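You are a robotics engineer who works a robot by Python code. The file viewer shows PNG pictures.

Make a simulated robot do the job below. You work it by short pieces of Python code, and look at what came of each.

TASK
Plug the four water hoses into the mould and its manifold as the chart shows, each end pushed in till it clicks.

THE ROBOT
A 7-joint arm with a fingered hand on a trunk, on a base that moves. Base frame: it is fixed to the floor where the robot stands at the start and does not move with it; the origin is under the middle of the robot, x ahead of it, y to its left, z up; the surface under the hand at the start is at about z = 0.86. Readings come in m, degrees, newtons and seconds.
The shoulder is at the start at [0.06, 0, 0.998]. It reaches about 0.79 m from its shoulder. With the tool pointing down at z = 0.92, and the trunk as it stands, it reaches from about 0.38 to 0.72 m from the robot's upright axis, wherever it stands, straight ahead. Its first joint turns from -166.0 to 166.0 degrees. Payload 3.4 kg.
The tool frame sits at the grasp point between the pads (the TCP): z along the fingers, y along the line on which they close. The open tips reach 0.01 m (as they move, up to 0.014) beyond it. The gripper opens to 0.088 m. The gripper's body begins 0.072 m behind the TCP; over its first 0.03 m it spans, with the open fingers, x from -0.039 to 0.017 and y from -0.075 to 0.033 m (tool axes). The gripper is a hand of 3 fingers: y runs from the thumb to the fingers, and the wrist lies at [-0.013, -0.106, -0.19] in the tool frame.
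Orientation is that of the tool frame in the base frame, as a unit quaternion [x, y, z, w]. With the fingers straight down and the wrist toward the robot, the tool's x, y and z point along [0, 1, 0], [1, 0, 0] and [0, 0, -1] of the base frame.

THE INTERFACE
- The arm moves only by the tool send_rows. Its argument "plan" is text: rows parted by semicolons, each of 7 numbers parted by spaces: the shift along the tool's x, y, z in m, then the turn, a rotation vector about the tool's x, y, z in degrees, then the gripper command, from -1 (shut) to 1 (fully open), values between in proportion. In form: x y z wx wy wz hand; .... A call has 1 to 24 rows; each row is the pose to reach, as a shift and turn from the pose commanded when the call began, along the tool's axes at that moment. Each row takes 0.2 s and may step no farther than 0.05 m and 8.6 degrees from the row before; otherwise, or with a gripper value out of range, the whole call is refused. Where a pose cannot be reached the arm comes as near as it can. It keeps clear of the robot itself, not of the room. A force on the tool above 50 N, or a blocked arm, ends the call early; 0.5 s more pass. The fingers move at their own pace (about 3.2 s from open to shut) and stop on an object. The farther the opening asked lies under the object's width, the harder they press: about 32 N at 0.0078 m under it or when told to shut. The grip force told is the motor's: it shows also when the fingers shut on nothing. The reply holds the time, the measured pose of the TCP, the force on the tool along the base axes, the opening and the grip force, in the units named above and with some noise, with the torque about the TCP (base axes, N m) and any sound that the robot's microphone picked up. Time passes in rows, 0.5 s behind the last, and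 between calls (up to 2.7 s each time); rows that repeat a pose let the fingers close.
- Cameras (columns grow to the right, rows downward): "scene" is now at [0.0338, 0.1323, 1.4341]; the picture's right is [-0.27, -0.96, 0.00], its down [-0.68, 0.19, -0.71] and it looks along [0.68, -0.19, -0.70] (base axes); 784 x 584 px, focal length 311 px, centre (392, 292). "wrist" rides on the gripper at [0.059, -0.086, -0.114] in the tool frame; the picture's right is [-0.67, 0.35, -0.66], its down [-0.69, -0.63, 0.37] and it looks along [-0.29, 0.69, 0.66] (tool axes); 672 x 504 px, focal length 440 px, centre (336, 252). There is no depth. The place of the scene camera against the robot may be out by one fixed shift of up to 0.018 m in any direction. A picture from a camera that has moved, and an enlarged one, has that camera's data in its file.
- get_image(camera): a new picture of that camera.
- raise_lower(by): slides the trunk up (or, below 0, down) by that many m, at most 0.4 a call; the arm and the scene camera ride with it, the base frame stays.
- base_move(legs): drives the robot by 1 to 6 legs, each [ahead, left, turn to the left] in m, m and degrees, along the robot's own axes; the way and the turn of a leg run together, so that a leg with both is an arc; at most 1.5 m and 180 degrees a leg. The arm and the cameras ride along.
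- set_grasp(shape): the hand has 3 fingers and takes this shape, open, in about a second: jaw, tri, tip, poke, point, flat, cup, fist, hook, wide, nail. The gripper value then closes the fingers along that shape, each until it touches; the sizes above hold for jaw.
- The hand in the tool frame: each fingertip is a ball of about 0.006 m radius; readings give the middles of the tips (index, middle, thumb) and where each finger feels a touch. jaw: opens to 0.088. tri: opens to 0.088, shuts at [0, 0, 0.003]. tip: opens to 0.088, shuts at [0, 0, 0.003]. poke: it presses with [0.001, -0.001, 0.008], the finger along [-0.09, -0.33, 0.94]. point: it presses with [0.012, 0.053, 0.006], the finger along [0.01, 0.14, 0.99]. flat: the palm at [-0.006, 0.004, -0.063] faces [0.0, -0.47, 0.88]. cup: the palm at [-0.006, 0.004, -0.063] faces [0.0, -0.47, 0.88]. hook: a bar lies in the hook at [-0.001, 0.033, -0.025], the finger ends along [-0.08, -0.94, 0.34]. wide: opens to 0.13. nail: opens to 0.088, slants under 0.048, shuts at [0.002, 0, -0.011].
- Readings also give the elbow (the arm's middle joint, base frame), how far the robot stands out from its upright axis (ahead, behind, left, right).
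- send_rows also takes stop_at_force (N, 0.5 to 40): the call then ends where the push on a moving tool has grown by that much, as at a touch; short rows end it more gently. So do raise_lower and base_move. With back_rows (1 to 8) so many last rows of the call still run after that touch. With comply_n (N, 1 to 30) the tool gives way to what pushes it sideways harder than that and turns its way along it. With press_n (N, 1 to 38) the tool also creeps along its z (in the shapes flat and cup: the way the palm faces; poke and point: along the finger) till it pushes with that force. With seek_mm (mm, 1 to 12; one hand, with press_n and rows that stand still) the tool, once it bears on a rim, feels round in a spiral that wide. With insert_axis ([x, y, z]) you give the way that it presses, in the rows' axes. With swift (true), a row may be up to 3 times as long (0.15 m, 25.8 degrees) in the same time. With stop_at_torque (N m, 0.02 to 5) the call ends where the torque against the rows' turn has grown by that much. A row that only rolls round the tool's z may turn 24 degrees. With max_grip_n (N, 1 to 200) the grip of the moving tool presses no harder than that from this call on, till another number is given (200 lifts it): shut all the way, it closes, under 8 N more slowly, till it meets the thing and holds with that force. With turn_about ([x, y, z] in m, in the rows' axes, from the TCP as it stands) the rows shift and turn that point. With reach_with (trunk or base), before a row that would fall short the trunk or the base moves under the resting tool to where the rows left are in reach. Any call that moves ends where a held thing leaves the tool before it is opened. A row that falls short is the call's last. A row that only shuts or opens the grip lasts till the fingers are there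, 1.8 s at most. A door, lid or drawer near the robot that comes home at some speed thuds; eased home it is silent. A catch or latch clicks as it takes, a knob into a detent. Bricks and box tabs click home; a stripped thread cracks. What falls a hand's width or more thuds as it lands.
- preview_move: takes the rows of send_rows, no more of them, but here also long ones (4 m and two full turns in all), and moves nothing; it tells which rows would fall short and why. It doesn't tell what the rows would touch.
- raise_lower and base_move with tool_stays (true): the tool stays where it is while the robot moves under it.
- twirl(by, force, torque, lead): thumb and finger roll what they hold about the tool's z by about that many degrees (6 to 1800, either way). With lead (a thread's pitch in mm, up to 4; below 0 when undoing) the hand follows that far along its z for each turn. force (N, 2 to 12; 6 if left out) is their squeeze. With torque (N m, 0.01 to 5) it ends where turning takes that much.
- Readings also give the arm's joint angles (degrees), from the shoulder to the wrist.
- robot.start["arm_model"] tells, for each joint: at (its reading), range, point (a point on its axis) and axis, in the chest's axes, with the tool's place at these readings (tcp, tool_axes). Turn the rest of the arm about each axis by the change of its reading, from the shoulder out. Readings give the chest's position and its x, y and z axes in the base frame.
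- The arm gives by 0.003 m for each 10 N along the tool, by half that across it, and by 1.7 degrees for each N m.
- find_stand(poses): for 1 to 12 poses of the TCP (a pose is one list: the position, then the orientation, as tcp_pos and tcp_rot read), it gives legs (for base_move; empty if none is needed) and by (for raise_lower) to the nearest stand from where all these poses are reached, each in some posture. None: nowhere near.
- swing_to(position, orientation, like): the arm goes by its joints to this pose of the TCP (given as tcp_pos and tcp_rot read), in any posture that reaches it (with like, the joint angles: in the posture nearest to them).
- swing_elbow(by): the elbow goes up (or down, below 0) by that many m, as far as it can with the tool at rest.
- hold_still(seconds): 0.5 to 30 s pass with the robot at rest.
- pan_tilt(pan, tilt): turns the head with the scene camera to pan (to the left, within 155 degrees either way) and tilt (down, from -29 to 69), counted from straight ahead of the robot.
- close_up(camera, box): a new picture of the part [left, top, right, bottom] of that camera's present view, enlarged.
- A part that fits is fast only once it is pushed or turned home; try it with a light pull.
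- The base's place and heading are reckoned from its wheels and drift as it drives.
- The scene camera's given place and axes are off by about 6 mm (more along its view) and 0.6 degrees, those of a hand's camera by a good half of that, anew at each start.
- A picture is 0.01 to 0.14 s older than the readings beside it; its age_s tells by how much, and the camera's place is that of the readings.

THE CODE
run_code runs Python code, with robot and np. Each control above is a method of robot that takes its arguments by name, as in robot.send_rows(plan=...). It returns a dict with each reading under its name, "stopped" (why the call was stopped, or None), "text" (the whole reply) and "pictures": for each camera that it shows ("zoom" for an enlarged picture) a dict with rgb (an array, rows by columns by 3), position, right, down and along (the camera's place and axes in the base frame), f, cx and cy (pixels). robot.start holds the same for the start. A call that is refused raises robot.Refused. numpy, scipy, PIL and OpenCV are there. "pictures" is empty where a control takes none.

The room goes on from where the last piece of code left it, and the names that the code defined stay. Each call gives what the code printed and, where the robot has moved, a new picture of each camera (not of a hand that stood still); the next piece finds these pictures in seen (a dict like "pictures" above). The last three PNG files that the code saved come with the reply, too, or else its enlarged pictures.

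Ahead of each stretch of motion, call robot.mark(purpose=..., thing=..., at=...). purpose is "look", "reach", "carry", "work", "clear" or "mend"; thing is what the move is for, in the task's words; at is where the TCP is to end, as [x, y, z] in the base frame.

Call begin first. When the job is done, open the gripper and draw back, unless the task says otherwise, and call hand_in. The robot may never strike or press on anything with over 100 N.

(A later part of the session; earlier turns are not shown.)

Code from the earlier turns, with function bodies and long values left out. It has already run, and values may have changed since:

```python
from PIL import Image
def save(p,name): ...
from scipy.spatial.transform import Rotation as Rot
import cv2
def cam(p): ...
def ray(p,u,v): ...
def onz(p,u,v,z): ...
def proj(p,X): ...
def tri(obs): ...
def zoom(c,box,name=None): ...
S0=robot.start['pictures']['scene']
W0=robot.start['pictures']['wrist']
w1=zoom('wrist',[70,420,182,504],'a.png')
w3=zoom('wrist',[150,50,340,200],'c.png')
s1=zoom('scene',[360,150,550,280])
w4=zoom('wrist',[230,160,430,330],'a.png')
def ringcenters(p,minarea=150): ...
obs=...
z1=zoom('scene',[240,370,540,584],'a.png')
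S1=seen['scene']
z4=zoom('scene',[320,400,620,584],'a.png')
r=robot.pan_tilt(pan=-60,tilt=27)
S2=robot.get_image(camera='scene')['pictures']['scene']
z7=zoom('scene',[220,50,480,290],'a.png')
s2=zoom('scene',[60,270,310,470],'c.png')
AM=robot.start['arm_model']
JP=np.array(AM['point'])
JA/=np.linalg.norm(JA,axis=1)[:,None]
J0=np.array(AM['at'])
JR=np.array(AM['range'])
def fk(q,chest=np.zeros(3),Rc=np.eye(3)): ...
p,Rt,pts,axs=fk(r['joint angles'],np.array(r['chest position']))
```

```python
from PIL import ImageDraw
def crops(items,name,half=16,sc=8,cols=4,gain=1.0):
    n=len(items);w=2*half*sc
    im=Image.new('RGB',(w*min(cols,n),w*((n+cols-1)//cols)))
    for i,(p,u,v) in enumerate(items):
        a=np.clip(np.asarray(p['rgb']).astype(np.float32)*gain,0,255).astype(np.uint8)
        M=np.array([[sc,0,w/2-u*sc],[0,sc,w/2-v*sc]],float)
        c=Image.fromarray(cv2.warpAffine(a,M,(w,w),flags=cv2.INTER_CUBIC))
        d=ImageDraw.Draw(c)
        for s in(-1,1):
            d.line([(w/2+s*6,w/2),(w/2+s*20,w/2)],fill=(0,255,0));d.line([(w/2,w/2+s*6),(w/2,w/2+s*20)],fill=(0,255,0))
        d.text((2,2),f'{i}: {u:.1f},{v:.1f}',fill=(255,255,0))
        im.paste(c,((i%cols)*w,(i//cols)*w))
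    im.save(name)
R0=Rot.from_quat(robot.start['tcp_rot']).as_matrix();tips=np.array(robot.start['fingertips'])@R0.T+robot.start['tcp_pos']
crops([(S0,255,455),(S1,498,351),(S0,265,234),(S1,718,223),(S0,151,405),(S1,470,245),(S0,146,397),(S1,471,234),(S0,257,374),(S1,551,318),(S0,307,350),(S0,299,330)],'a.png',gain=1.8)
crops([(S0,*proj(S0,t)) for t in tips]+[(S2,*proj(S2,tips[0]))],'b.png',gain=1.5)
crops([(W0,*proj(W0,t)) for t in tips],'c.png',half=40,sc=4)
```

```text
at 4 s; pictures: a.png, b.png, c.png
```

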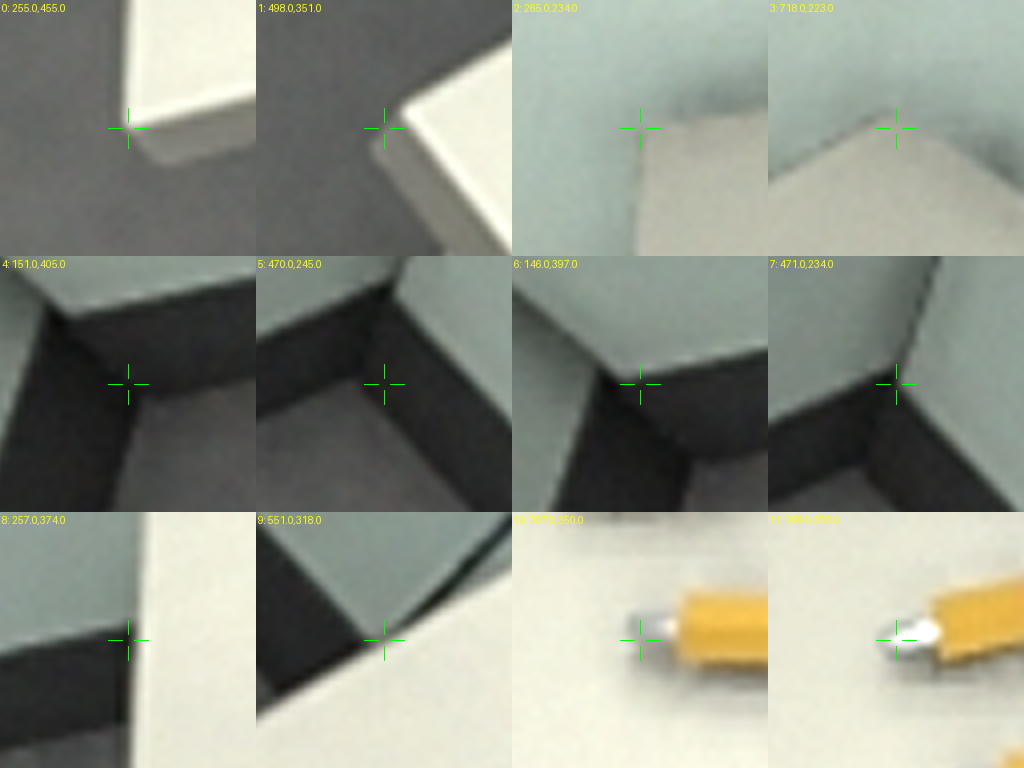

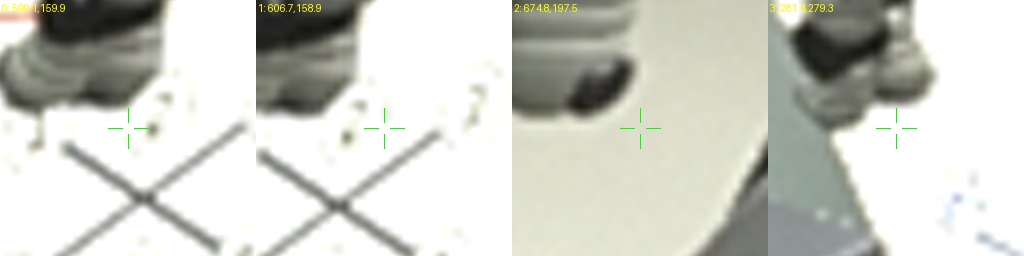

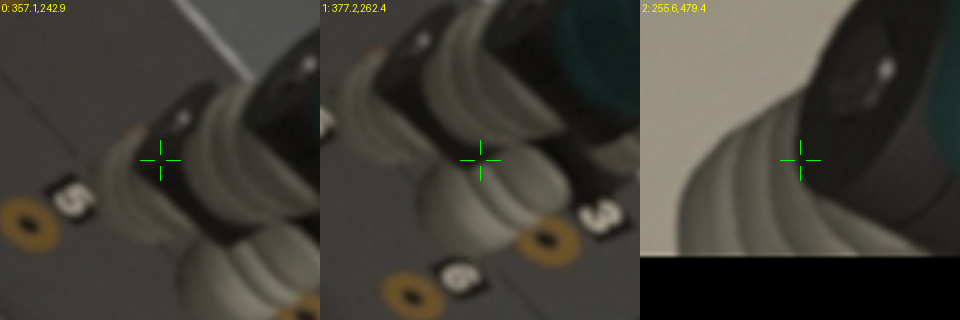

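```python
from scipy.optimize import least_squares
def corr(p,c,kind):
    Rc=np.array([p['right'],p['down'],p['along']]).T
    u,_,vt=np.linalg.svd(Rc);Rc=u@vt
    if kind=='s': pos=p['position']+c[0:3]+Rc@c[3:6];Rn=Rc@Rot.from_rotvec(c[6:9]).as_matrix()
    else: pos=p['position']+Rc@c[9:12];Rn=Rc@Rot.from_rotvec(c[12:15]).as_matrix()
    q=dict(p);q.update(position=pos,right=Rn[:,0],down=Rn[:,1],along=Rn[:,2]);return q
def kind(p): return 's' if p['rgb'].shape[1]==784 else 'w'
O={k:list(v) for k,v in obs.items()}
for k,q in {'IN':(257.2,448.6),'OUT':(216.5,372.3),'4':(490.3,301.6),'5':(578.9,245.7),'1':(467.3,232.5),'6':(654.5,198),'3':(641.2,135.5),'mbl':(452,382),'mbr':(698,216),'mtl':(388,211),'Mbl':(216,544),'Mbr':(345,454),'Mtr':(259,274),'Mtr_back':(214,243),'b1':(648,339.6)}.items(): O[k].append((s2,*q))
O['2']=[(s1,551.5,273),(s2,561.5,180)]
O['mtl_back']=[(s1,283,122),(s2,291,158),(W0,354,110.5)]
O['mtr']=[(s1,764,169),(s2,671,68)]
O['tFL']=[(S0,255.1,455.7),(S1,500.3,349.5)];O['tFLb']=[(S0,258.3,460.5),(S1,496.3,354.1)]
O['tBL']=[(S0,265.7,234.5),(S1,718.5,221.7)];O['floor']=[(S0,153,407.3),(S1,467,244.8)]
O['deck']=[(z1,243,358),(z4,470,200)]
O['index']=[(S0,588.5,152),(S2,273.5,274.5),(W0,356,251.5)];O['thumb']=[(S0,666.5,188.5)];O['middle']=[(W0,375.5,272.5)]
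names=list(O)
X0=[]
for k in names:
    X0.append(tri(O[k])[0] if len(O[k])>1 else tips[{'thumb':2,'middle':1}[k]])
sig=np.array([.01]*3+[.004,.004,.007]+[np.radians(.4)]*3+[.002,.002,.004]+[np.radians(.25)]*3)
def res(x):
    c=x[:15];zt=x[15];X=dict(zip(names,x[16:].reshape(-1,3)));r=list(c/sig)+[(zt-0.86)/0.004]
    for k in names:
        for p,u,v in O[k]:
            s=(0.3 if k in('IN','OUT','1','2','3','4','5','6') else 0.6)*p['f']/311
            if k in('index','thumb','middle'): s=2 if kind(p)=='s' else 4
            r+=list((proj(corr(p,c,kind(p)),X[k])-[u,v])/s)
    for k in('mbl','mbr','Mbl','Mbr','tFL','tBL'): r.append((X[k][2]-zt)/0.001)
    r.append(X['floor'][2]/0.002)
    for i,k in enumerate(('index','middle','thumb')): r+=list((X[k]-tips[i])/0.001)
    for a,b in(('IN','OUT'),('1','4'),('2','5'),('3','6'),('mbl','mtl'),('Mbr','Mtr'),('tFL','tFLb'),('mbr','mtr')): r+=list((X[a]-X[b])[:2]/0.001)
    for a,b in(('4','5'),('5','6'),('1','2'),('2','3'),('mtl','mtl_back'),('Mtr','Mtr_back'),('mtl','mtr')): r.append((X[a]-X[b])[2]/0.001)
    return np.array(r)
sol=least_squares(res,np.r_[np.zeros(15),0.86,np.ravel(X0)],loss='soft_l1')
C=sol.x[:15];print(C[:6],np.degrees(C[6:9]),C[9:12],np.degrees(C[12:]),sol.x[15],sol.cost)
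PT=dict(zip(names,sol.x[16:].reshape(-1,3)))
for k in names: print(k,PT[k])
def cc(p): return corr(p,C,kind(p))
print('blue',onz(cc(w3),460,252,0.87),onz(cc(w3),420,217,0.87),onz(cc(w3),530,346,0.865),onz(cc(s2),283,314,0.868),onz(cc(s2),345,290,0.865))
print('front edge',onz(cc(W0),0,459,0.86),onz(cc(W0),50,503,0.86),onz(cc(S0),530,384,0.86))
for z in(0.844,0.82,0.8,0.78):
    P=np.array([onz(cc(p),u,v,z) for p,u,v in[(z4,402,570),(z4,510,483),(z4,640,548),(z4,440,508),(z1,467,470),(z1,530,340),(z1,488,583),(z1,485,385)]])[:,:2]
    A=np.c_[2*P,np.ones(len(P))];s=np.linalg.lstsq(A,(P**2).sum(1),rcond=None)[0];print(z,s[:2],np.linalg.norm(P-s[:2],axis=1))
```

```text
[ 0.     -0.0048 -0.0071  0.0024  0.0029 -0.0039] [0.0061 0.4196 0.4474] [ 0.0003 -0.003   0.0006] [ 0.0584  0.0173 -0.0557] 0.8588767198401591 7.663310283782436
IN [ 0.6867 -0.0778  0.9134]
OUT [ 0.6867 -0.0778  0.9886]
4 [ 0.6829 -0.2582  0.913 ]
5 [ 0.6809 -0.3484  0.9129]
6 [ 0.6788 -0.4386  0.9129]
1 [ 0.6829 -0.2582  0.9882]
3 [ 0.6788 -0.4387  0.9881]
mbl [ 0.6866 -0.2104  0.8588]
mbr [ 0.6794 -0.4882  0.8587]
mtl [ 0.6866 -0.2106  1.0409]
Mbl [ 0.6899 -0.0343  0.8588]
Mbr [ 0.6876 -0.122   0.8592]
Mtr [ 0.6875 -0.1218  1.0424]
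Mtr_back [ 0.7541 -0.1234  1.0425]
b1 [ 0.5673 -0.3209  0.8706]
r1 [ 0.5162 -0.4124  0.8686]
2 [ 0.6809 -0.3484  0.9882]
mtl_back [ 0.8339 -0.2132  1.0408]
mtr [ 0.6794 -0.4883  1.0412]
tFL [0.2646 0.3012 0.8588]
tFLb [0.2644 0.3016 0.8356]
tBL [0.9407 0.2839 0.8589]
floor [0.977 1.033 0.   ]
deck [0.1758 0.1855 0.8259]
index [ 0.332  -0.2079  1.283 ]
thumb [ 0.2336 -0.2134  1.2835]
middle [ 0.3336 -0.2216  1.2819]
blue [ 0.8943 -0.1537  0.87  ] [ 0.889  -0.1254  0.87  ] [ 0.8896 -0.2179  0.865 ] [ 0.8942 -0.179   0.868 ] [ 0.8828 -0.2274  0.865 ]
front edge [ 0.2537 -0.1892  0.86  ] [ 0.2457 -0.2506  0.86  ] [ 0.2519 -0.2238  0.86  ]
0.844 [ 0.0553 -0.002 ] [0.079  0.0803 0.0815 0.081  0.0771 0.0778 0.0795 0.0789]
0.82 [ 0.0583 -0.0088] [0.0799 0.0816 0.0847 0.0819 0.0811 0.0794 0.0847 0.0816]
0.8 [ 0.0611 -0.0138] [0.0802 0.0819 0.0871 0.0819 0.0836 0.0803 0.0885 0.0832]
0.78 [ 0.0641 -0.0182] [0.0801 0.0817 0.0893 0.0814 0.0857 0.0809 0.0919 0.0844]
at 4 s; pictures: none, as the robot has not moved
```

```python
def unit(v): v=np.asarray(v,float);return v/np.linalg.norm(v)
def circ(c,a,r,n=24):
    a=unit(a);u=unit(np.cross(a,[0.3,0.5,0.81]));v=np.cross(a,u);t=np.linspace(0,2*np.pi,n+1)
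    return c+r*(np.outer(np.cos(t),u)+np.outer(np.sin(t),v))
def overlay(p,lines,name,gain=1.0,sc=1):
    im=Image.fromarray(np.clip(np.asarray(p['rgb'])*float(gain),0,255).astype(np.uint8))
    if sc!=1: im=im.resize((int(im.width*sc),int(im.height*sc)),Image.BICUBIC)
    d=ImageDraw.Draw(im);q=cc(p)
    for L in lines:
        L=np.atleast_2d(L)
        if ((L-q['position'])@q['along']).min()<0.01: continue
        uv=proj(q,L)*sc
        if len(uv)==1: d.ellipse([uv[0,0]-2,uv[0,1]-2,uv[0,0]+2,uv[0,1]+2],outline=(255,0,255))
        else: d.line([tuple(x) for x in uv],fill=(0,255,0))
    im.save(name)
W=pts[5]
cw=cc(W0);camc=cw['position']-0.016*cw['along']
L=[circ(W+s*0.036*axs[5],axs[5],0.026) for s in(-1,1)]+[circ(W-d*axs[4],axs[4],0.031) for d in(0.04,0.17)]+[circ(W+d*axs[6],axs[6],0.026) for d in(0.05,0.1)]+[circ(camc,camc-S2['position'],0.022),W]
overlay(z7,L,'a.png',1.6)
L=[circ(np.array([0.06,0,z]),[0,0,1],rr,48) for z,rr in((0.844,0.08),(0.85,0.06),(0.92,0.06))]+[np.array([[0.172,0.185,0.844],[0.172,-0.1,0.844]])]
overlay(z1,L,'b.png',2.2);overlay(z4,L,'c.png',2.2)
```

```text
at 4 s; pictures: a.png, b.png, c.png
```

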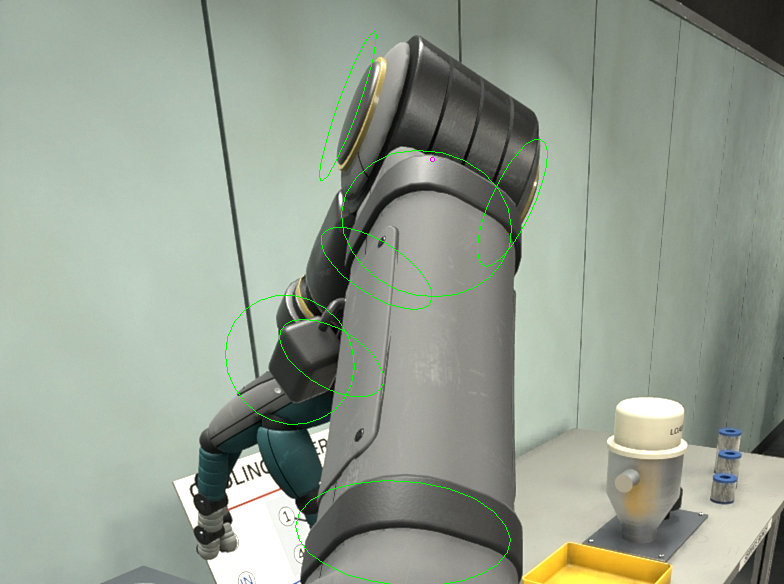

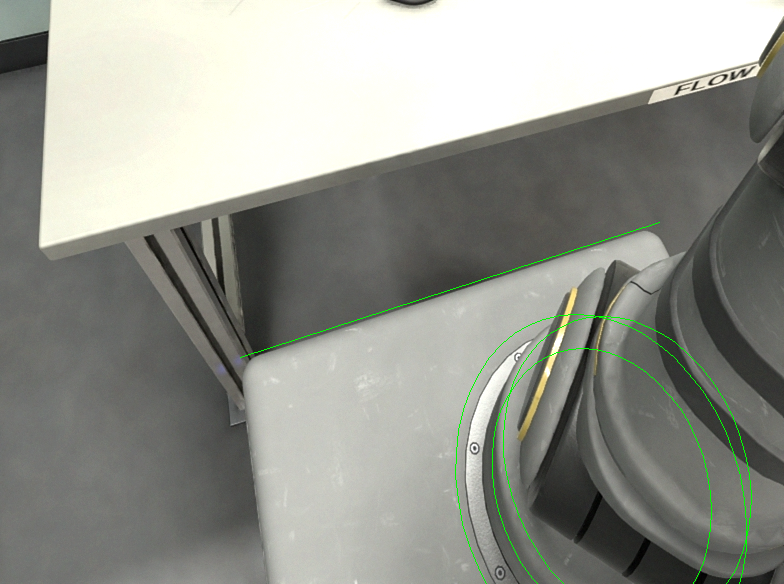

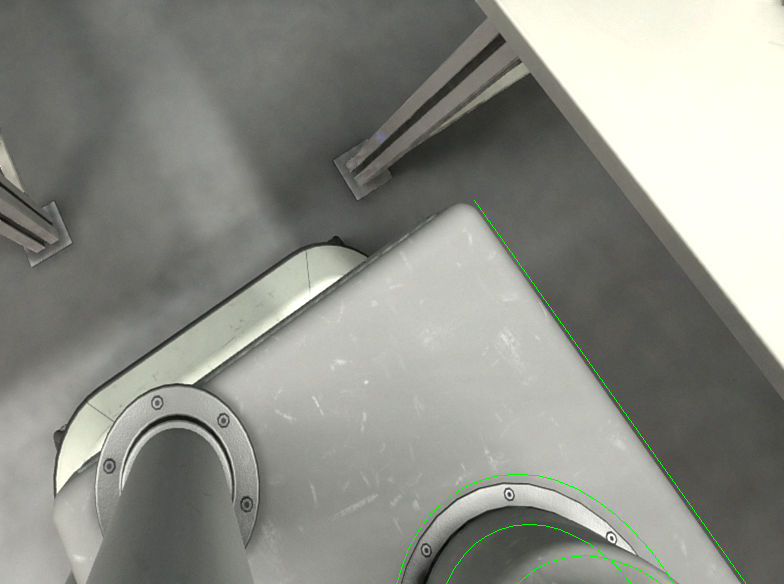

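```python
ZT=0.859
ang=np.radians(-1.35);RT=Rot.from_rotvec([0,0,ang]).as_matrix()
def mkbox(corner,size):  # corner: front-left-bottom
    size=np.array(size);return (np.array(corner)+RT@(size*[0.5,-0.5,0.5]),size/2)
BOX={'man':mkbox([0.689,-0.034,ZT],[0.068,0.088,0.184]),'mould':mkbox([0.685,-0.210,ZT],[0.15,0.279,0.183]),
'wall':mkbox([0.955,0.5,0],[0.2,2,2]),'chart':mkbox([0.67,-0.51,ZT],[0.12,0.32,0.34])}
def sdf(P,b):
    d=np.abs((P-b[0])@RT)-b[1];return np.linalg.norm(np.maximum(d,0),axis=-1)+np.minimum(d.max(-1),0)
def seg(a,b,n): return np.linspace(a,b,n)
HS=[]
for x in(-0.027,0.005):
    for y,z in((-0.063,-0.09),(-0.04,-0.084),(-0.01,-0.084),(0.021,-0.08),(0.0,-0.10),(-0.03,-0.11)): HS.append([x,y,z,0.013])
HS=np.array(HS)
def handsph(op):
    h=op/2+0.006;L=[]
    for x in(0.006,-0.012):
        for t in np.linspace(0,1,5): L.append([x*(0.8+0.4*t),h+(0.035+0.3*h-h)*np.sin(t*np.pi/2),0.002-0.055*t,0.007+0.003*t])
    for t in np.linspace(0,1,5): L.append([0,-h+(-0.036+h)*np.sin(t*np.pi/2),0.002-0.06*t,0.007+0.007*t])
    return np.array(L)
CAMS=np.array([[0.063,-0.096,-0.124,0.022],[0.035,-0.08,-0.125,0.012]])
def spheres(q,chest,Rc=np.eye(3),op=0.04):
    p,Rt,P,A=fk(q,chest,Rc);W=P[5];out={}
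    out['upper']=(seg(P[1],P[3],8),0.045)
    out['fore']=(seg(P[3],W,24),0.033)
    out['wrist']=(np.vstack([circ(W+s*0.026*A[5],A[5],0.023,16) for s in(-1,0,1)]),0.01)
    out['l6']=(seg(W,W+0.11*A[6],8),0.029)
    for n,S in(('palm',HS),('fing',handsph(op)),('cam',CAMS)): out[n]=(S[:,:3]@Rt.T+p,S[:,3])
    return p,Rt,out
def clear(q,chest,Rc=np.eye(3),op=0.04):
    p,Rt,S=spheres(q,chest,Rc,op)
    return p,Rt,{(n,b):float((sdf(P,B)-rr).min()) for n,(P,rr) in S.items() for b,B in BOX.items()}
from scipy.optimize import minimize
def best(sh_x,sh_z,yawmax,tiltmax,rollmax,target=np.array([0.894,-0.154,0.870]),n=6,seed=0):
    rng=np.random.default_rng(seed);ax=unit([-0.1,1,0]);out=[]
    cache={}
    def ev(x):
        k=x.tobytes()
        if k not in cache: cache[k]=clear(np.degrees(x[:7]),np.array([sh_x-0.06,x[7],sh_z]))
        return cache[k]
    def ineq(x):
        p,R,c=ev(x);y=R[:,1]
        return np.r_[(np.array([v for k,v in c.items() if k[1] in('man','mould') and k[0]!='upper'])-x[8])*10,np.sin(np.radians(yawmax))-np.array([1,-1])*(y@ax),np.sin(np.radians(tiltmax))-np.array([1,-1])*y[2],np.sin(np.radians(rollmax))-np.array([1,-1])*R[2,0]]
    for i in range(n):
        x0=np.r_[np.radians([0,75,0,15,0,50,0]+rng.normal(0,12,7)),-0.165,0]
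        x0[0]=np.radians(Q1);x0[6]+=np.radians(Q7)
        s=minimize(lambda x:-x[8]*10,x0,method='SLSQP',bounds=[tuple(np.radians(b)) for b in JR]+[(-0.4,-0.02),(-1,1)],constraints=[{'type':'eq','fun':lambda x:(ev(x)[0]-target)*10},{'type':'ineq','fun':ineq}],options={'maxiter':60})
        if np.abs(ev(s.x)[0]-target).max()<1e-3 and ineq(s.x).min()>-0.01: out.append(s.x)
    x=max(out,key=lambda x:x[8]);p,R,c=ev(x)
    print((sh_x,sh_z,yawmax,tiltmax,rollmax),'clr %.3f'%x[8],'q',np.degrees(x[:7]).round(),'y %.3f'%x[7],'W',p+R@[-0.013,-0.106,-0.19],'ty',R[:,1],'tz',R[:,2],{k:round(v,3) for k,v in c.items() if v<x[8]+0.008})
    return x
for q in([0,80,0,15,0,0,0],[0,0,0,15,0,0,0]):
    p,R,P,A=fk(q);print(p,R,P[5])
```

```text
[ 0.8475  0.0125 -0.03  ] [[-0.      0.6697  0.7426]
 [ 1.     -0.0001  0.0002]
 [ 0.0002  0.7426 -0.6697]] [ 0.6356 -0.0002  0.0184]
[0.2271 0.0123 0.7699] [[ 0.     -0.6151  0.7885]
 [ 1.     -0.0002 -0.0002]
 [ 0.0003  0.7885  0.6151]] [ 0.1426 -0.0003  0.5696]
at 4 s; pictures: none, as the robot has not moved
```

```python
import time
Q1=0;Q7=0
t=time.time()
for sh in((0.18,0.938),(0.165,0.975),(0.18,0.975)):
    for lim in((10,15,10),(25,20,30)):
        try: best(*sh,*lim,n=3)
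        except Exception as e: print(sh,lim,e)
print(time.time()-t)
```

```text
(0.18, 0.938, 10, 15, 10) clr 0.000 q [-1. 73. -6. 14.  4. 43.  5.] y -0.160 W [ 0.7482 -0.1601  1.0319] ty [ 0.9727 -0.0772  0.2187] tz [ 0.2199  0.0069 -0.9755] {('fore', 'man'): 0.003, ('wrist', 'man'): 0.0, ('l6', 'man'): 0.007, ('fing', 'wall'): 0.004, ('cam', 'man'): 0.0}
(0.18, 0.938, 25, 20, 30) clr 0.008 q [ -2.  74. -14.  13.  13.  45.  13.] y -0.165 W [ 0.7482 -0.1678  1.0314] ty [ 0.9597 -0.2044  0.1928] tz [ 0.2201  0.1202 -0.968 ] {('fore', 'man'): 0.011, ('fore', 'mould'): 0.01, ('wrist', 'man'): 0.008, ('wrist', 'mould'): 0.008, ('l6', 'man'): 0.015, ('l6', 'mould'): 0.014, ('palm', 'mould'): 0.013, ('fing', 'wall'): 0.004, ('cam', 'man'): 0.008}
(0.165, 0.975) (10, 15, 10) max() iterable argument is empty
(0.165, 0.975, 25, 20, 30) clr 0.008 q [  0.  78. -10.  14.   9.  37.  19.] y -0.153 W [ 0.7386 -0.1676  1.0223] ty [ 0.927  -0.3017  0.2228] tz [ 0.2837  0.1757 -0.9427] {('fore', 'man'): 0.011, ('fore', 'mould'): 0.011, ('wrist', 'man'): 0.008, ('wrist', 'mould'): 0.008, ('l6', 'man'): 0.015, ('l6', 'mould'): 0.013, ('palm', 'mould'): 0.011, ('fing', 'wall'): 0.007, ('cam', 'man'): 0.008}
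(0.18, 0.975, 10, 15, 10) clr 0.003 q [  3.  77.  20.  14. -24.  42.   9.] y -0.162 W [ 0.7526 -0.162   1.0357] ty [ 0.9785 -0.0767  0.1915] tz [ 0.1933  0.0165 -0.981 ] {('fore', 'man'): 0.005, ('wrist', 'man'): 0.003, ('l6', 'man'): 0.009, ('fing', 'wall'): 0.003, ('cam', 'man'): 0.003}
(0.18, 0.975, 25, 20, 30) clr 0.008 q [ -1.  77. -11.  14.  10.  42.  10.] y -0.164 W [ 0.7526 -0.1679  1.0353] ty [ 0.9712 -0.1606  0.1758] tz [ 0.1926  0.0956 -0.9766] {('fore', 'man'): 0.011, ('fore', 'mould'): 0.01, ('wrist', 'man'): 0.008, ('wrist', 'mould'): 0.008, ('l6', 'man'): 0.015, ('l6', 'mould'): 0.015, ('palm', 'mould'): 0.015, ('fing', 'wall'): 0.003, ('cam', 'man'): 0.008}
6.724500417709351
at 4 s; pictures: none, as the robot has not moved
```

```python
def plugR(yaw,pitch,roll): return Rot.from_euler('ZYX',[yaw,-pitch,roll],degrees=True).as_matrix()
def hexpts(c,R,rc,L,idx,end):
    a=np.radians(60*np.array(idx));return c+np.c_[np.full(len(a),end*L/2),rc*np.cos(a),rc*np.sin(a)]@R.T
rear=[(210,230),(256,203),(311,158),(321,142)];front=[(304,361),(348,337),(402,290),(409,270)]
def rs(x):
    c=np.array([x[0],x[1],ZT+x[5]*0.93]);R=plugR(*x[2:5])
    return np.r_[(proj(cc(w1),hexpts(c,R,x[5],x[6],[3,2,1,0],-1))-rear).ravel(),(proj(cc(w1),hexpts(c,R,x[5],x[6],[3,2,1,0],1))-front).ravel()]
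s=least_squares(rs,[0.3,-0.28,-105,0,0,0.012,0.03]);print(s.x,np.abs(s.fun).max())
x=s.x;c=np.array([x[0],x[1],ZT+x[5]*0.93]);R=plugR(*x[2:5])
RC,LH=x[5],x[6];LN=0.016;RN=0.005;LS=0.016;RS=0.0075
def pluglines(c,R):
    a=R[:,0];F=hexpts(c,R,RC,LH,range(7),1);B=hexpts(c,R,RC,LH,range(7),-1)
    return [F,B]+[np.array([F[i],B[i]]) for i in range(6)]+[circ(c+a*(LH/2+d),a,rr) for d,rr in((0,RN),(LN-0.003,RN),(LN,RN*0.6))]+[circ(c-a*(LH/2+d),a,RS) for d in(0,LS)]
overlay(w1,pluglines(c,R),'a.png',sc=1.5)
for k in('1','4','IN'):
    pass
overlay(w4,[circ(PT[k],RT[:,0],rr) for k in '1456' for rr in(0.005,0.015)],'b.png',1.5,sc=1.5)
```

```text
[   0.3038   -0.2818 -107.5646    0.5152   -0.1552    0.0105    0.0279] 0.9975051271526354
at 4 s; pictures: a.png, b.png
```

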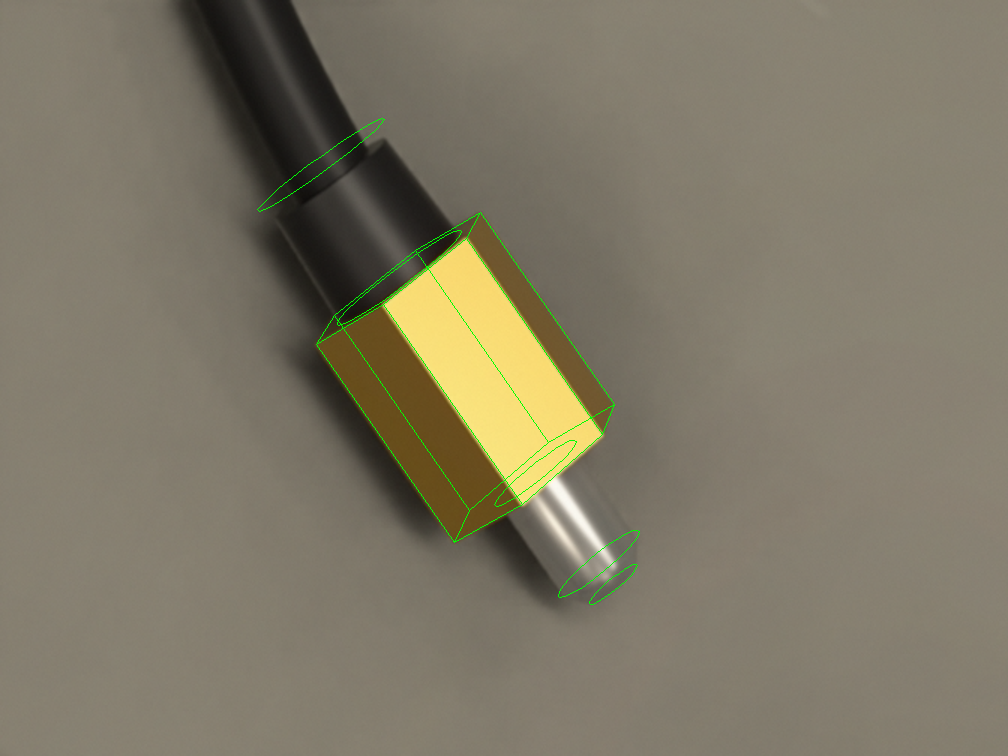

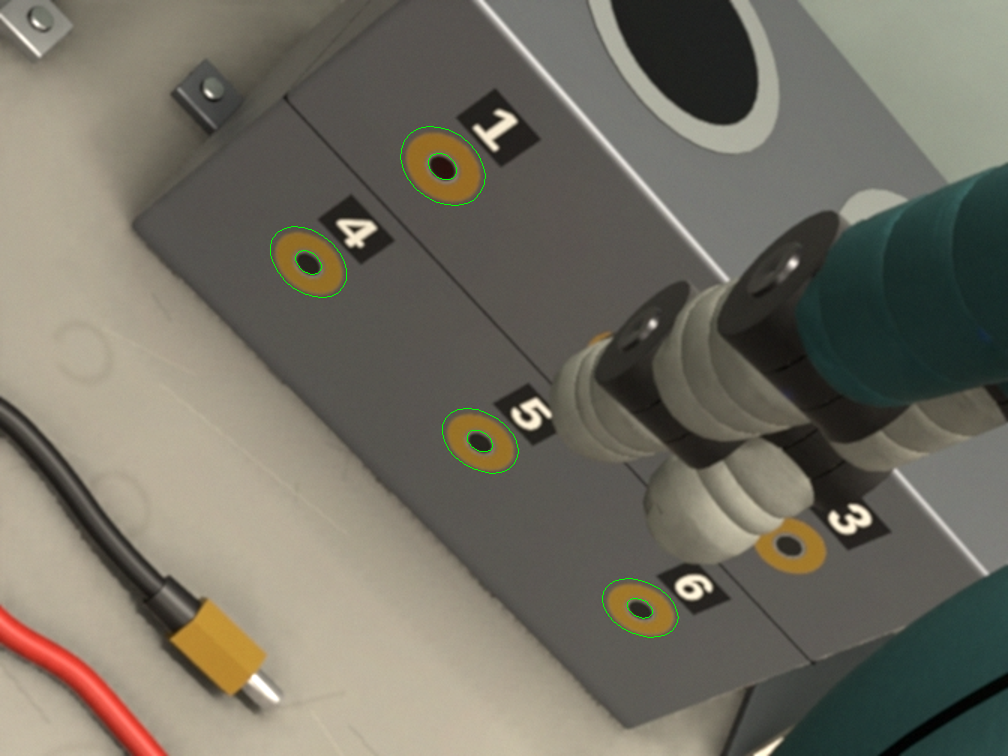

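```python
from scipy.interpolate import PchipInterpolator
from scipy.spatial.transform import RotationSpline, Slerp
LS=0.014;UP=np.array([0,0,1.])
ST=dict(r);LOG=[]
def upd(r,show=True):
    global ST
    ST={k:v for k,v in r.items() if k!='pictures'};LOG.append(ST)
    if show:
        skip=('chest axes','trunk travel','stands out','shape','head pan')
        print(' | '.join(l for l in r['text'].split('\n') if not l.startswith(skip)))
    return r
def pose(): return np.array(ST['tcp_pos']),Rot.from_quat(ST['tcp_rot']).as_matrix()
def gv(op): return float(np.clip(op/0.044-1,-1,1))
G=1.0
def graspR(a,th,opt,roll=0):
    a=unit(a);up=unit(UP-a*(UP@a));up=Rot.from_rotvec(a*np.radians(roll)).apply(up);t=np.radians(th)
    z=-up*np.cos(t)+a*np.sin(t);x=(a*np.cos(t)+up*np.sin(t))*(-1 if opt=='A' else 1)
    return np.array([x,np.cross(z,x),z]).T
def path(wps,v=0.04,w=7.0,start=None):
    p0,R0=start or pose();P=[p0]+[np.array(a,float) for a,b in wps];Rs=[R0]
    for a,b in wps: Rs.append(Rs[-1] if b is None else b)
    Rr=Rot.from_matrix(Rs)
    d=[max(np.linalg.norm(P[i+1]-P[i])/v,np.degrees((Rr[i].inv()*Rr[i+1]).magnitude())/w,0.05) for i in range(len(wps))]
    s=np.r_[0,np.cumsum(d)];fp=PchipInterpolator(s,np.array(P));fr=Slerp(s,Rr)
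    n=max(1,int(np.ceil(s[-1]+(0.9 if s[-1]>1 else 0))))
    while True:
        wt=np.ones(n)
        if n>=3: wt[0]=0.55;wt[-1]=0.45
        t=np.minimum(np.cumsum(wt)/wt.sum()*s[-1],s[-1]);PP=fp(np.r_[0,t]);RR=fr(np.r_[0,t])
        if np.linalg.norm(np.diff(PP,axis=0),axis=1).max()<0.0495 and np.degrees((RR[:-1].inv()*RR[1:]).magnitude()).max()<8.3: break
        n+=1
    return list(zip(PP[1:],RR[1:].as_matrix()))
def torows(pl,g,start=None):
    p0,R0=start or pose();g=np.broadcast_to(g,(len(pl),))
    return '; '.join(' '.join('%.5f'%x for x in np.r_[R0.T@(p-p0),np.degrees(Rot.from_matrix(R0.T@R).as_rotvec()),gg]) for (p,R),gg in zip(pl,g))
def go(wps,g=None,v=0.04,w=7.0,show=True,**kw):
    global G
    if g is not None: G=g
    pl=path(wps,v,w)
    while pl:
        part,pl=pl[:24],pl[24:]
        r=upd(robot.send_rows(plan=torows(part,G),**kw),show and (not pl))
        if r['stopped']:
            print('STOPPED',r['stopped']);break
    return r
def prev(wps,**kw):
    pl=path(wps,**kw);k=int(np.ceil(len(pl)/24));pl2=pl[::-1][::k][::-1]
    print(len(pl),'rows:',robot.preview_move(plan=torows(pl2,G))['text'])
def yawv(y): return np.array([np.cos(np.radians(y)),np.sin(np.radians(y)),0])
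AX=RT[:,0]
cP=np.array([0.3038,-0.2818,ZT+0.009]);aP=yawv(-107.6);Rg=graspR(aP,27,'A')
prev([(cP+[0,0,0.06],Rg),(cP+[0,0,0.002],Rg)])
Ri=graspR(AX,27,'A')
def ps(p,R): return list(map(float,np.r_[p,Rot.from_matrix(R).as_quat()]))
print(robot.find_stand(poses=[ps(PT[k]-0.015*AX,Ri) for k in '46'])['text'])
```

```text
12 rows: every row is in reach
fingertips at the last pose, as now bent (base frame): [[0.352, -0.294, 0.866], [0.349, -0.306, 0.871], [0.257, -0.267, 0.869]]
legs: [[0.225, -0.3, 0.0]]
by: -0.1
at 4 s; pictures: scene, wrist
```

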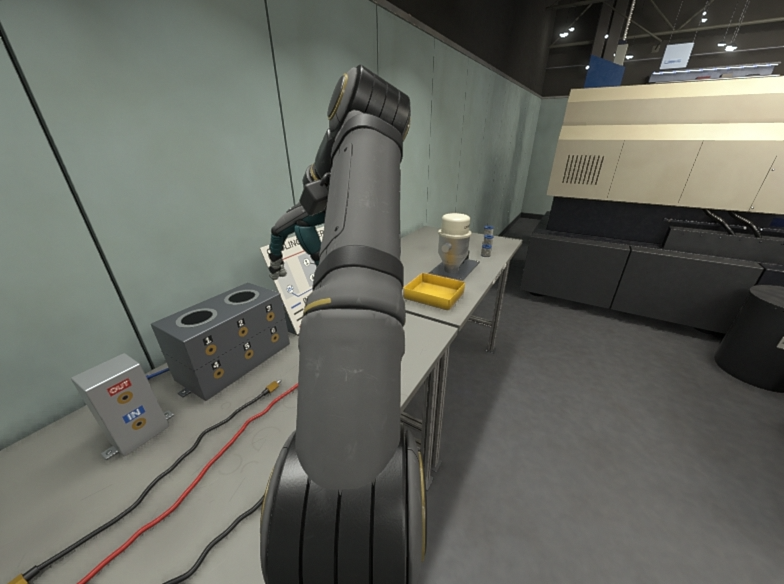

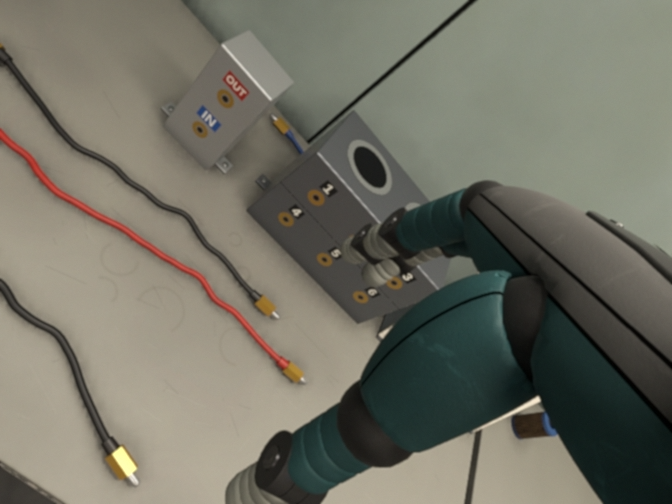

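```python
robot.mark(purpose='reach',thing='black hose, end for port 4',at=cP.tolist())
upd(robot.pan_tilt(pan=-25,tilt=45),False)
r=go([(cP+[0,0,0.05],Rg)],g=gv(0.036))
w5=robot.get_image(camera='wrist')['pictures']['wrist']
def zat(c,X,half,name=None,ref=None):
    ref=ref or robot.get_image(camera=c)['pictures'][c];u,v=proj(cc(ref),X);H,Wd=ref['rgb'].shape[:2];hv=half*H/Wd
    u=np.clip(u,half,Wd-half);v=np.clip(v,hv,H-hv)
    return zoom(c,[u-half,v-hv,u+half,v+hv],name)
w6=zat('wrist',cP,90)
overlay(w6,pluglines(cP,plugR(-107.6,0,0)),'a.png',sc=1.5)
```

```text
time: 8.4 | tcp_pos: [0.3041, -0.2811, 0.9191] | tcp_rot: [0.786, 0.573, -0.189, 0.137] | force: [-0.3, 0.3, 0.0] | wrist_torque: [-0.04, 0.02, 0.01] | gripper_width: 0.0358 | grip_force: 0.1 | fingertips: [[0.0048, 0.0245, 0.003], [-0.0097, 0.0237, 0.0036], [-0.0004, -0.024, 0.0016]] | joint angles: [54.4, -12.3, 7.3, 140.4, -0.4, 7.2, -37.6] | elbow: [0.0523, 0.0206, 1.2604] | joints allow a turn about the tool's z of: [0.0, -200.0] | robot x, y, heading: [0.001, 0.0023, 0.0] | chest position: [-0.001, 0.0007, 0.9975]
at 8 s; pictures: scene, wrist, a.png
```

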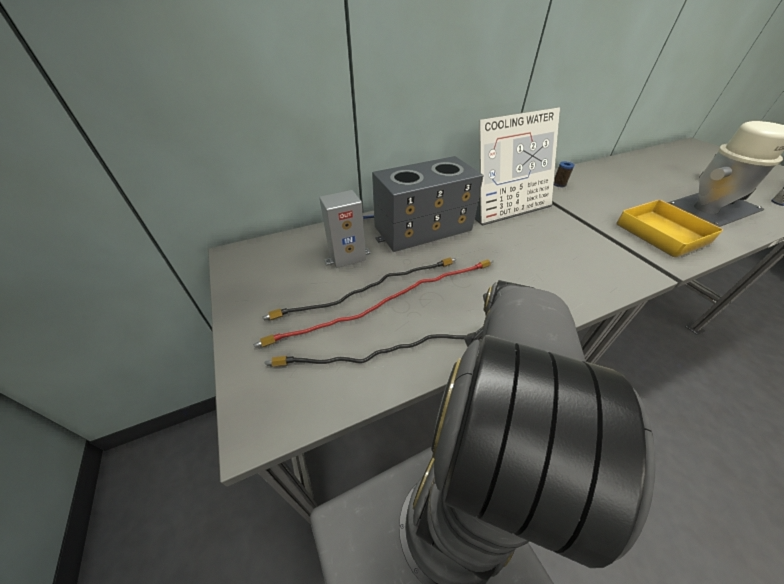

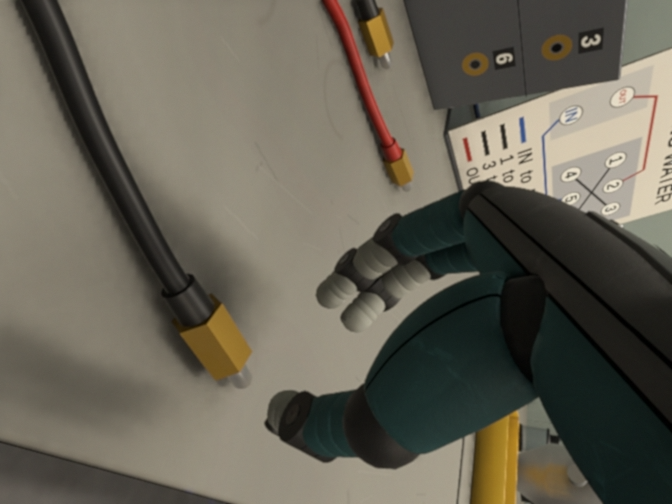

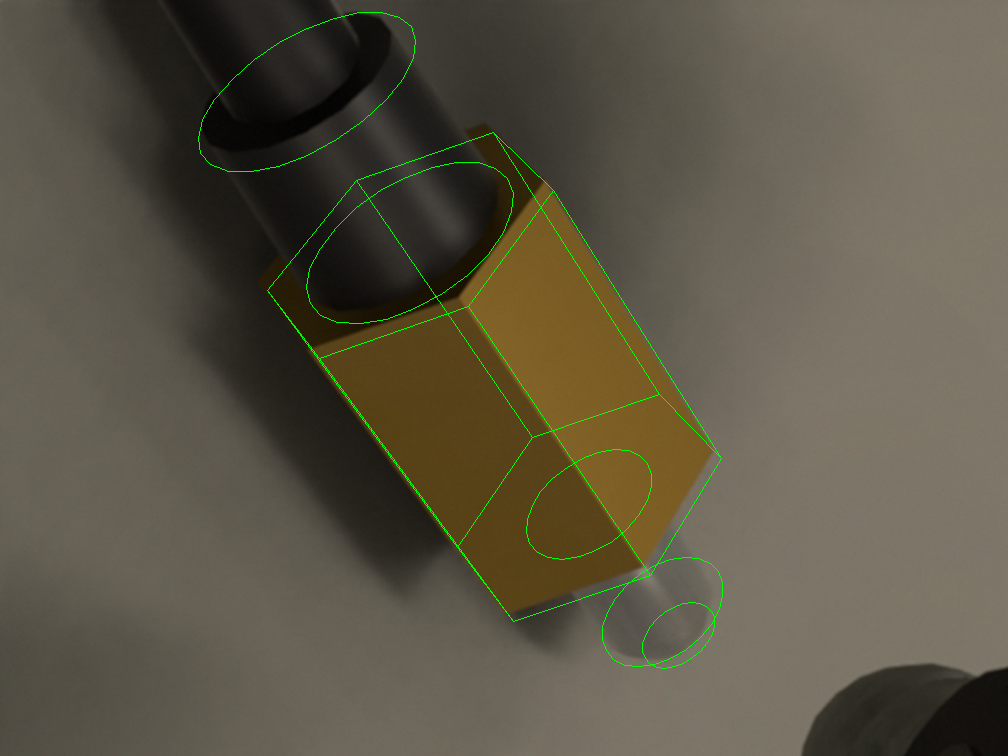

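```python
def brass(p,smin=125,vmin=22):
    hsv=cv2.cvtColor(cv2.GaussianBlur(np.asarray(p['rgb']).astype(np.uint8),(0,0),1),cv2.COLOR_RGB2HSV)
    return ((hsv[...,0]>12)&(hsv[...,0]<32)&(hsv[...,1]>smin)&(hsv[...,2]>vmin)).astype(np.uint8)
def hexall(c,R): return np.vstack([hexpts(c,R,RC,LH,range(6),e) for e in(1,-1)])
def hulld(uv,Q):
    from scipy.spatial import ConvexHull
    E=ConvexHull(uv).equations;return (Q@E[:,:2].T+E[:,2]).max(1)
def fitplug(pics,c0,ypr0,sp=(0.01,0.01,0.01),sa=(15,15,30),extra=None,rad=0.022,smin=125):
    data=[]
    for p in pics:
        q=cc(p);sc=q['f']/((c0-q['position'])@q['along']);uv=proj(q,c0)
        cs,_=cv2.findContours(brass(p,smin),cv2.RETR_EXTERNAL,cv2.CHAIN_APPROX_NONE)
        Q=np.vstack([c[:,0] for c in cs if cv2.contourArea(c)>(0.003*sc)**2 and np.linalg.norm(c[:,0].mean(0)-uv)<rad*sc])+0.5
        data.append((q,Q[::max(1,len(Q)//150)],sc))
    x0=np.r_[c0,ypr0];x=x0.copy()
    def f(x,s):
        H=hexall(x[:3],plugR(*x[3:]));r=[(x-x0)/np.r_[sp,sa]]
        for q,Q,sc in data:
            d=(hulld(proj(q,H),Q)+0.5)/sc/s
            r.append(0.5*np.where(d>0,np.sqrt(2*(np.sqrt(1+d*d)-1))*1.5,d/np.sqrt(1+d*d)))
        if extra: r.append(extra(x))
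        return np.concatenate(r)
    bestx=None
    for dr in((0,) if sa[2]<10 else (0,20,-20)):
        x=x0+[0,0,0,0,0,dr]
        for s in(0.002,0.0007,0.0003):
            so=least_squares(f,x,args=(s,),x_scale=[1e-3]*3+[1]*3,diff_step=None);x=so.x
        if bestx is None or so.cost<bestx[0]: bestx=(so.cost,x)
    return bestx[1]
x=fitplug([w6],cP,[-107.6,0,0],sp=(.01,.01,.002),sa=(10,1,3));print(x)
cP=x[:3].copy();aP=yawv(x[3])
pg=np.r_[(cP-0.0055*aP)[:2],ZT+0.0118];Rg=graspR(aP,27,'A')
r=go([(pg,Rg)],v=0.015,stop_at_force=4)
def grip(g,n=1,**kw):
    global G
    G=g;return upd(robot.send_rows(plan='; '.join(['0 0 0 0 0 0 %.3f'%g]*n),**kw))
w7=zat('wrist',cP,110);overlay(w7,pluglines(cP,plugR(*x[3:])),'a.png')
if not r['stopped'] and np.linalg.norm(pose()[0]-pg)<0.002:
    r=grip(-1)
    w8=zat('wrist',cP,110,'b.png')
```

```text
[   0.3039   -0.2805    0.8681 -107.6655   -0.0048   -1.0623]
time: 11.5 | tcp_pos: [0.3058, -0.2745, 0.873] | tcp_rot: [0.785, 0.573, -0.189, 0.138] | force: [-1.0, 0.6, 1.8] | wrist_torque: [-0.01, -0.04, 0.05] | gripper_width: 0.0362 | grip_force: 0.1 | fingertips: [[0.0048, 0.0245, 0.003], [-0.0097, 0.0237, 0.0036], [0.0003, -0.0247, 0.0022]] | touch: [[0.0085, 0.0249, 0.0102], -, -] | joint angles: [74.6, -5.4, 28.7, 143.9, 2.0, -3.7, -38.5] | elbow: [0.0768, -0.0042, 1.2592] | joints allow a turn about the tool's z of: [0.0, 0.0] | robot x, y, heading: [0.001, 0.0023, 0.0] | chest position: [-0.0011, 0.0007, 0.9974] | stopped in row 5: the force on the tool changed by as much as was asked; the commanded pose now lies on the row's line, as far along as the tool got
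STOPPED stopped in row 5: the force on the tool changed by as much as was asked; the commanded pose now lies on the row's line, as far along as the tool got
at 12 s; pictures: scene, wrist, a.png
```

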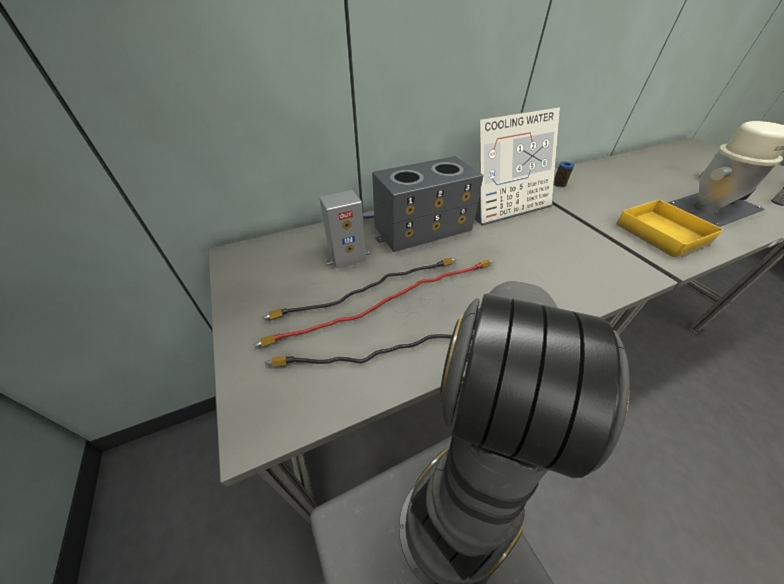

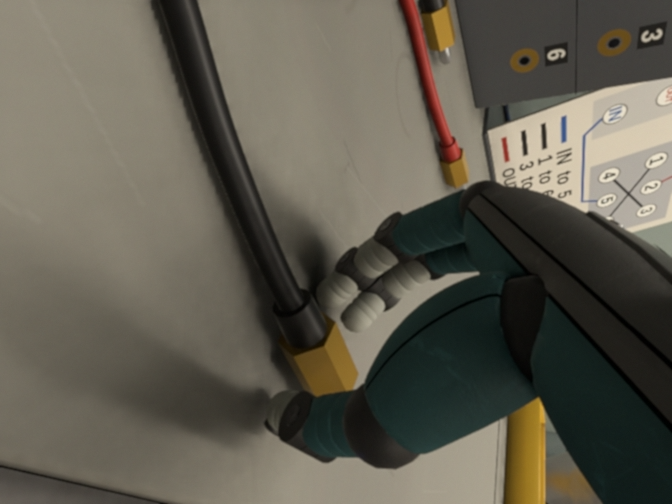

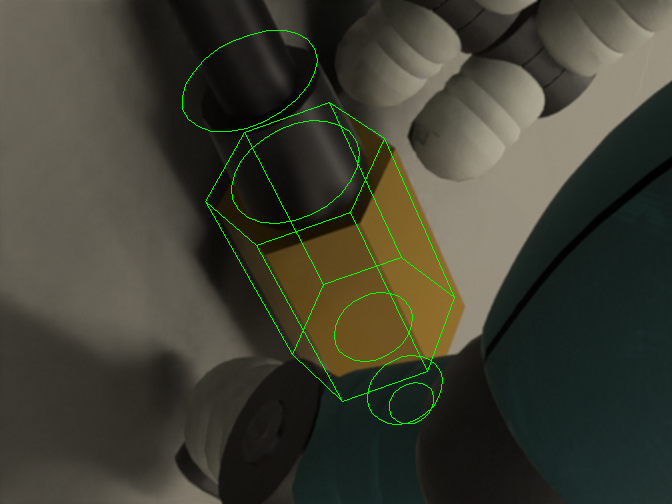

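```python
ZT=0.860
p,R=pose()
G=-1
r=upd(robot.send_rows(plan=torows([(p+[0,0,0.001],R)]*2,-1)))
w8=zat('wrist',cP,110,'b.png')
```

```text
time: 12.6 | tcp_pos: [0.3045, -0.2743, 0.8736] | tcp_rot: [0.786, 0.573, -0.188, 0.137] | force: [0.6, 0.4, 0.9] | wrist_torque: [0.0, 0.01, 0.01] | gripper_width: 0.0168 | grip_force: 0.8 | fingertips: [[0.0051, 0.0142, 0.0028], [-0.0089, 0.0144, 0.0037], [0.0002, -0.0149, 0.0032]] | touch: [[0.0049, 0.0114, 0.0022], [-0.0081, 0.0089, 0.0058], [0.0014, -0.0098, 0.0043]] | joint angles: [72.7, -5.9, 26.7, 144.2, 0.9, -3.4, -37.3] | elbow: [0.0767, 0.0014, 1.2602] | joints allow a turn about the tool's z of: [0.0, 0.0] | robot x, y, heading: [0.001, 0.0023, 0.0] | chest position: [-0.0009, 0.0007, 0.9975]
at 13 s; pictures: scene, wrist, b.png
```

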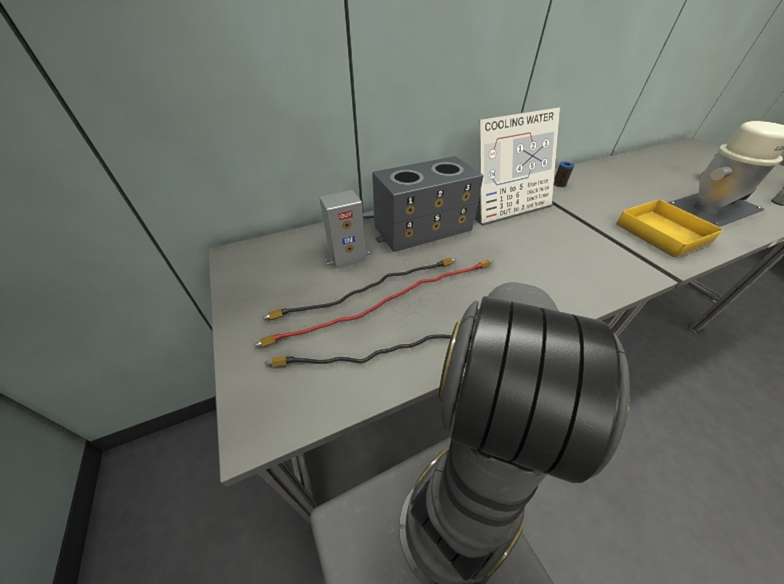

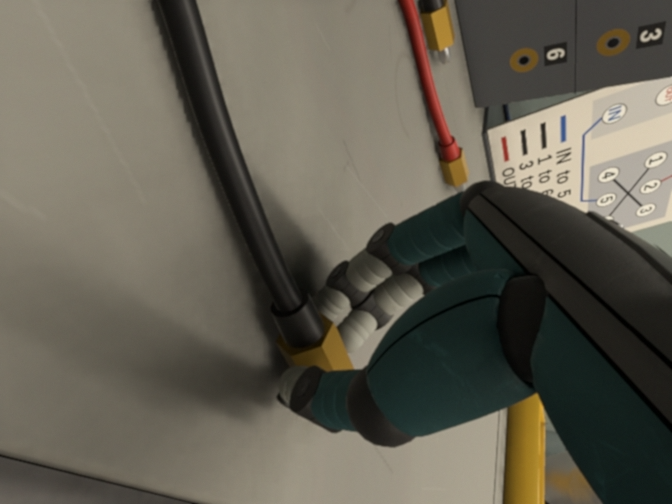

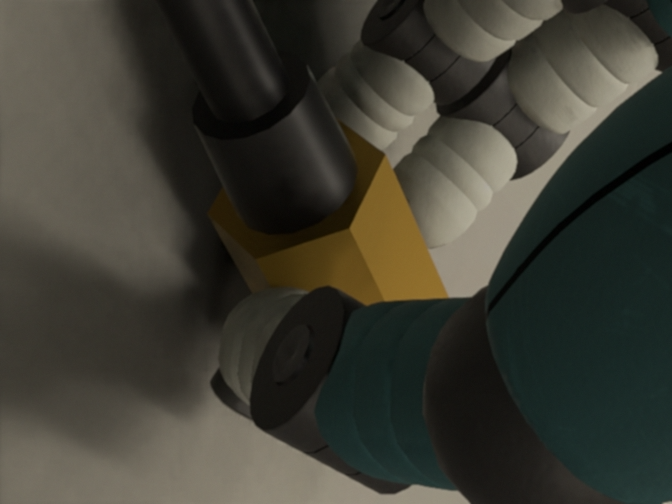

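```python
robot.mark(purpose='carry',thing='black hose end to port 4',at=(PT['4']-0.05*AX).tolist())
p,R=pose();Ri=graspR(AX,27,'A')
r=go([(p+[0.002,0,0.03],R),([0.48,-0.254,0.935],Ri)])
if ST['grip_force']>10 and not r['stopped']:
    r=upd(robot.base_move(legs=[[0.045,-0.29,0]],tool_stays=True))
```

```text
time: 16.7 | tcp_pos: [0.48, -0.2561, 0.9341] | tcp_rot: [0.01, 0.972, -0.004, 0.234] | force: [-0.3, 0.1, -1.1] | wrist_torque: [0.03, 0.0, 0.05] | gripper_width: 0.0 | grip_force: 2.2 | fingertips: [[0.0067, 0.0065, 0.004], [-0.0092, 0.0012, 0.002], [-0.001, 0.0001, -0.0012]] | joint angles: [-96.8, -61.9, -106.6, 68.9, -13.6, 78.5, -123.8] | elbow: [0.1185, -0.2296, 1.1112] | joints allow a turn about the tool's z of: [360.0, -70.0] | robot x, y, heading: [0.001, 0.0023, 0.0] | chest position: [-0.0007, 0.0001, 0.9975]
at 17 s; pictures: scene, wrist
```

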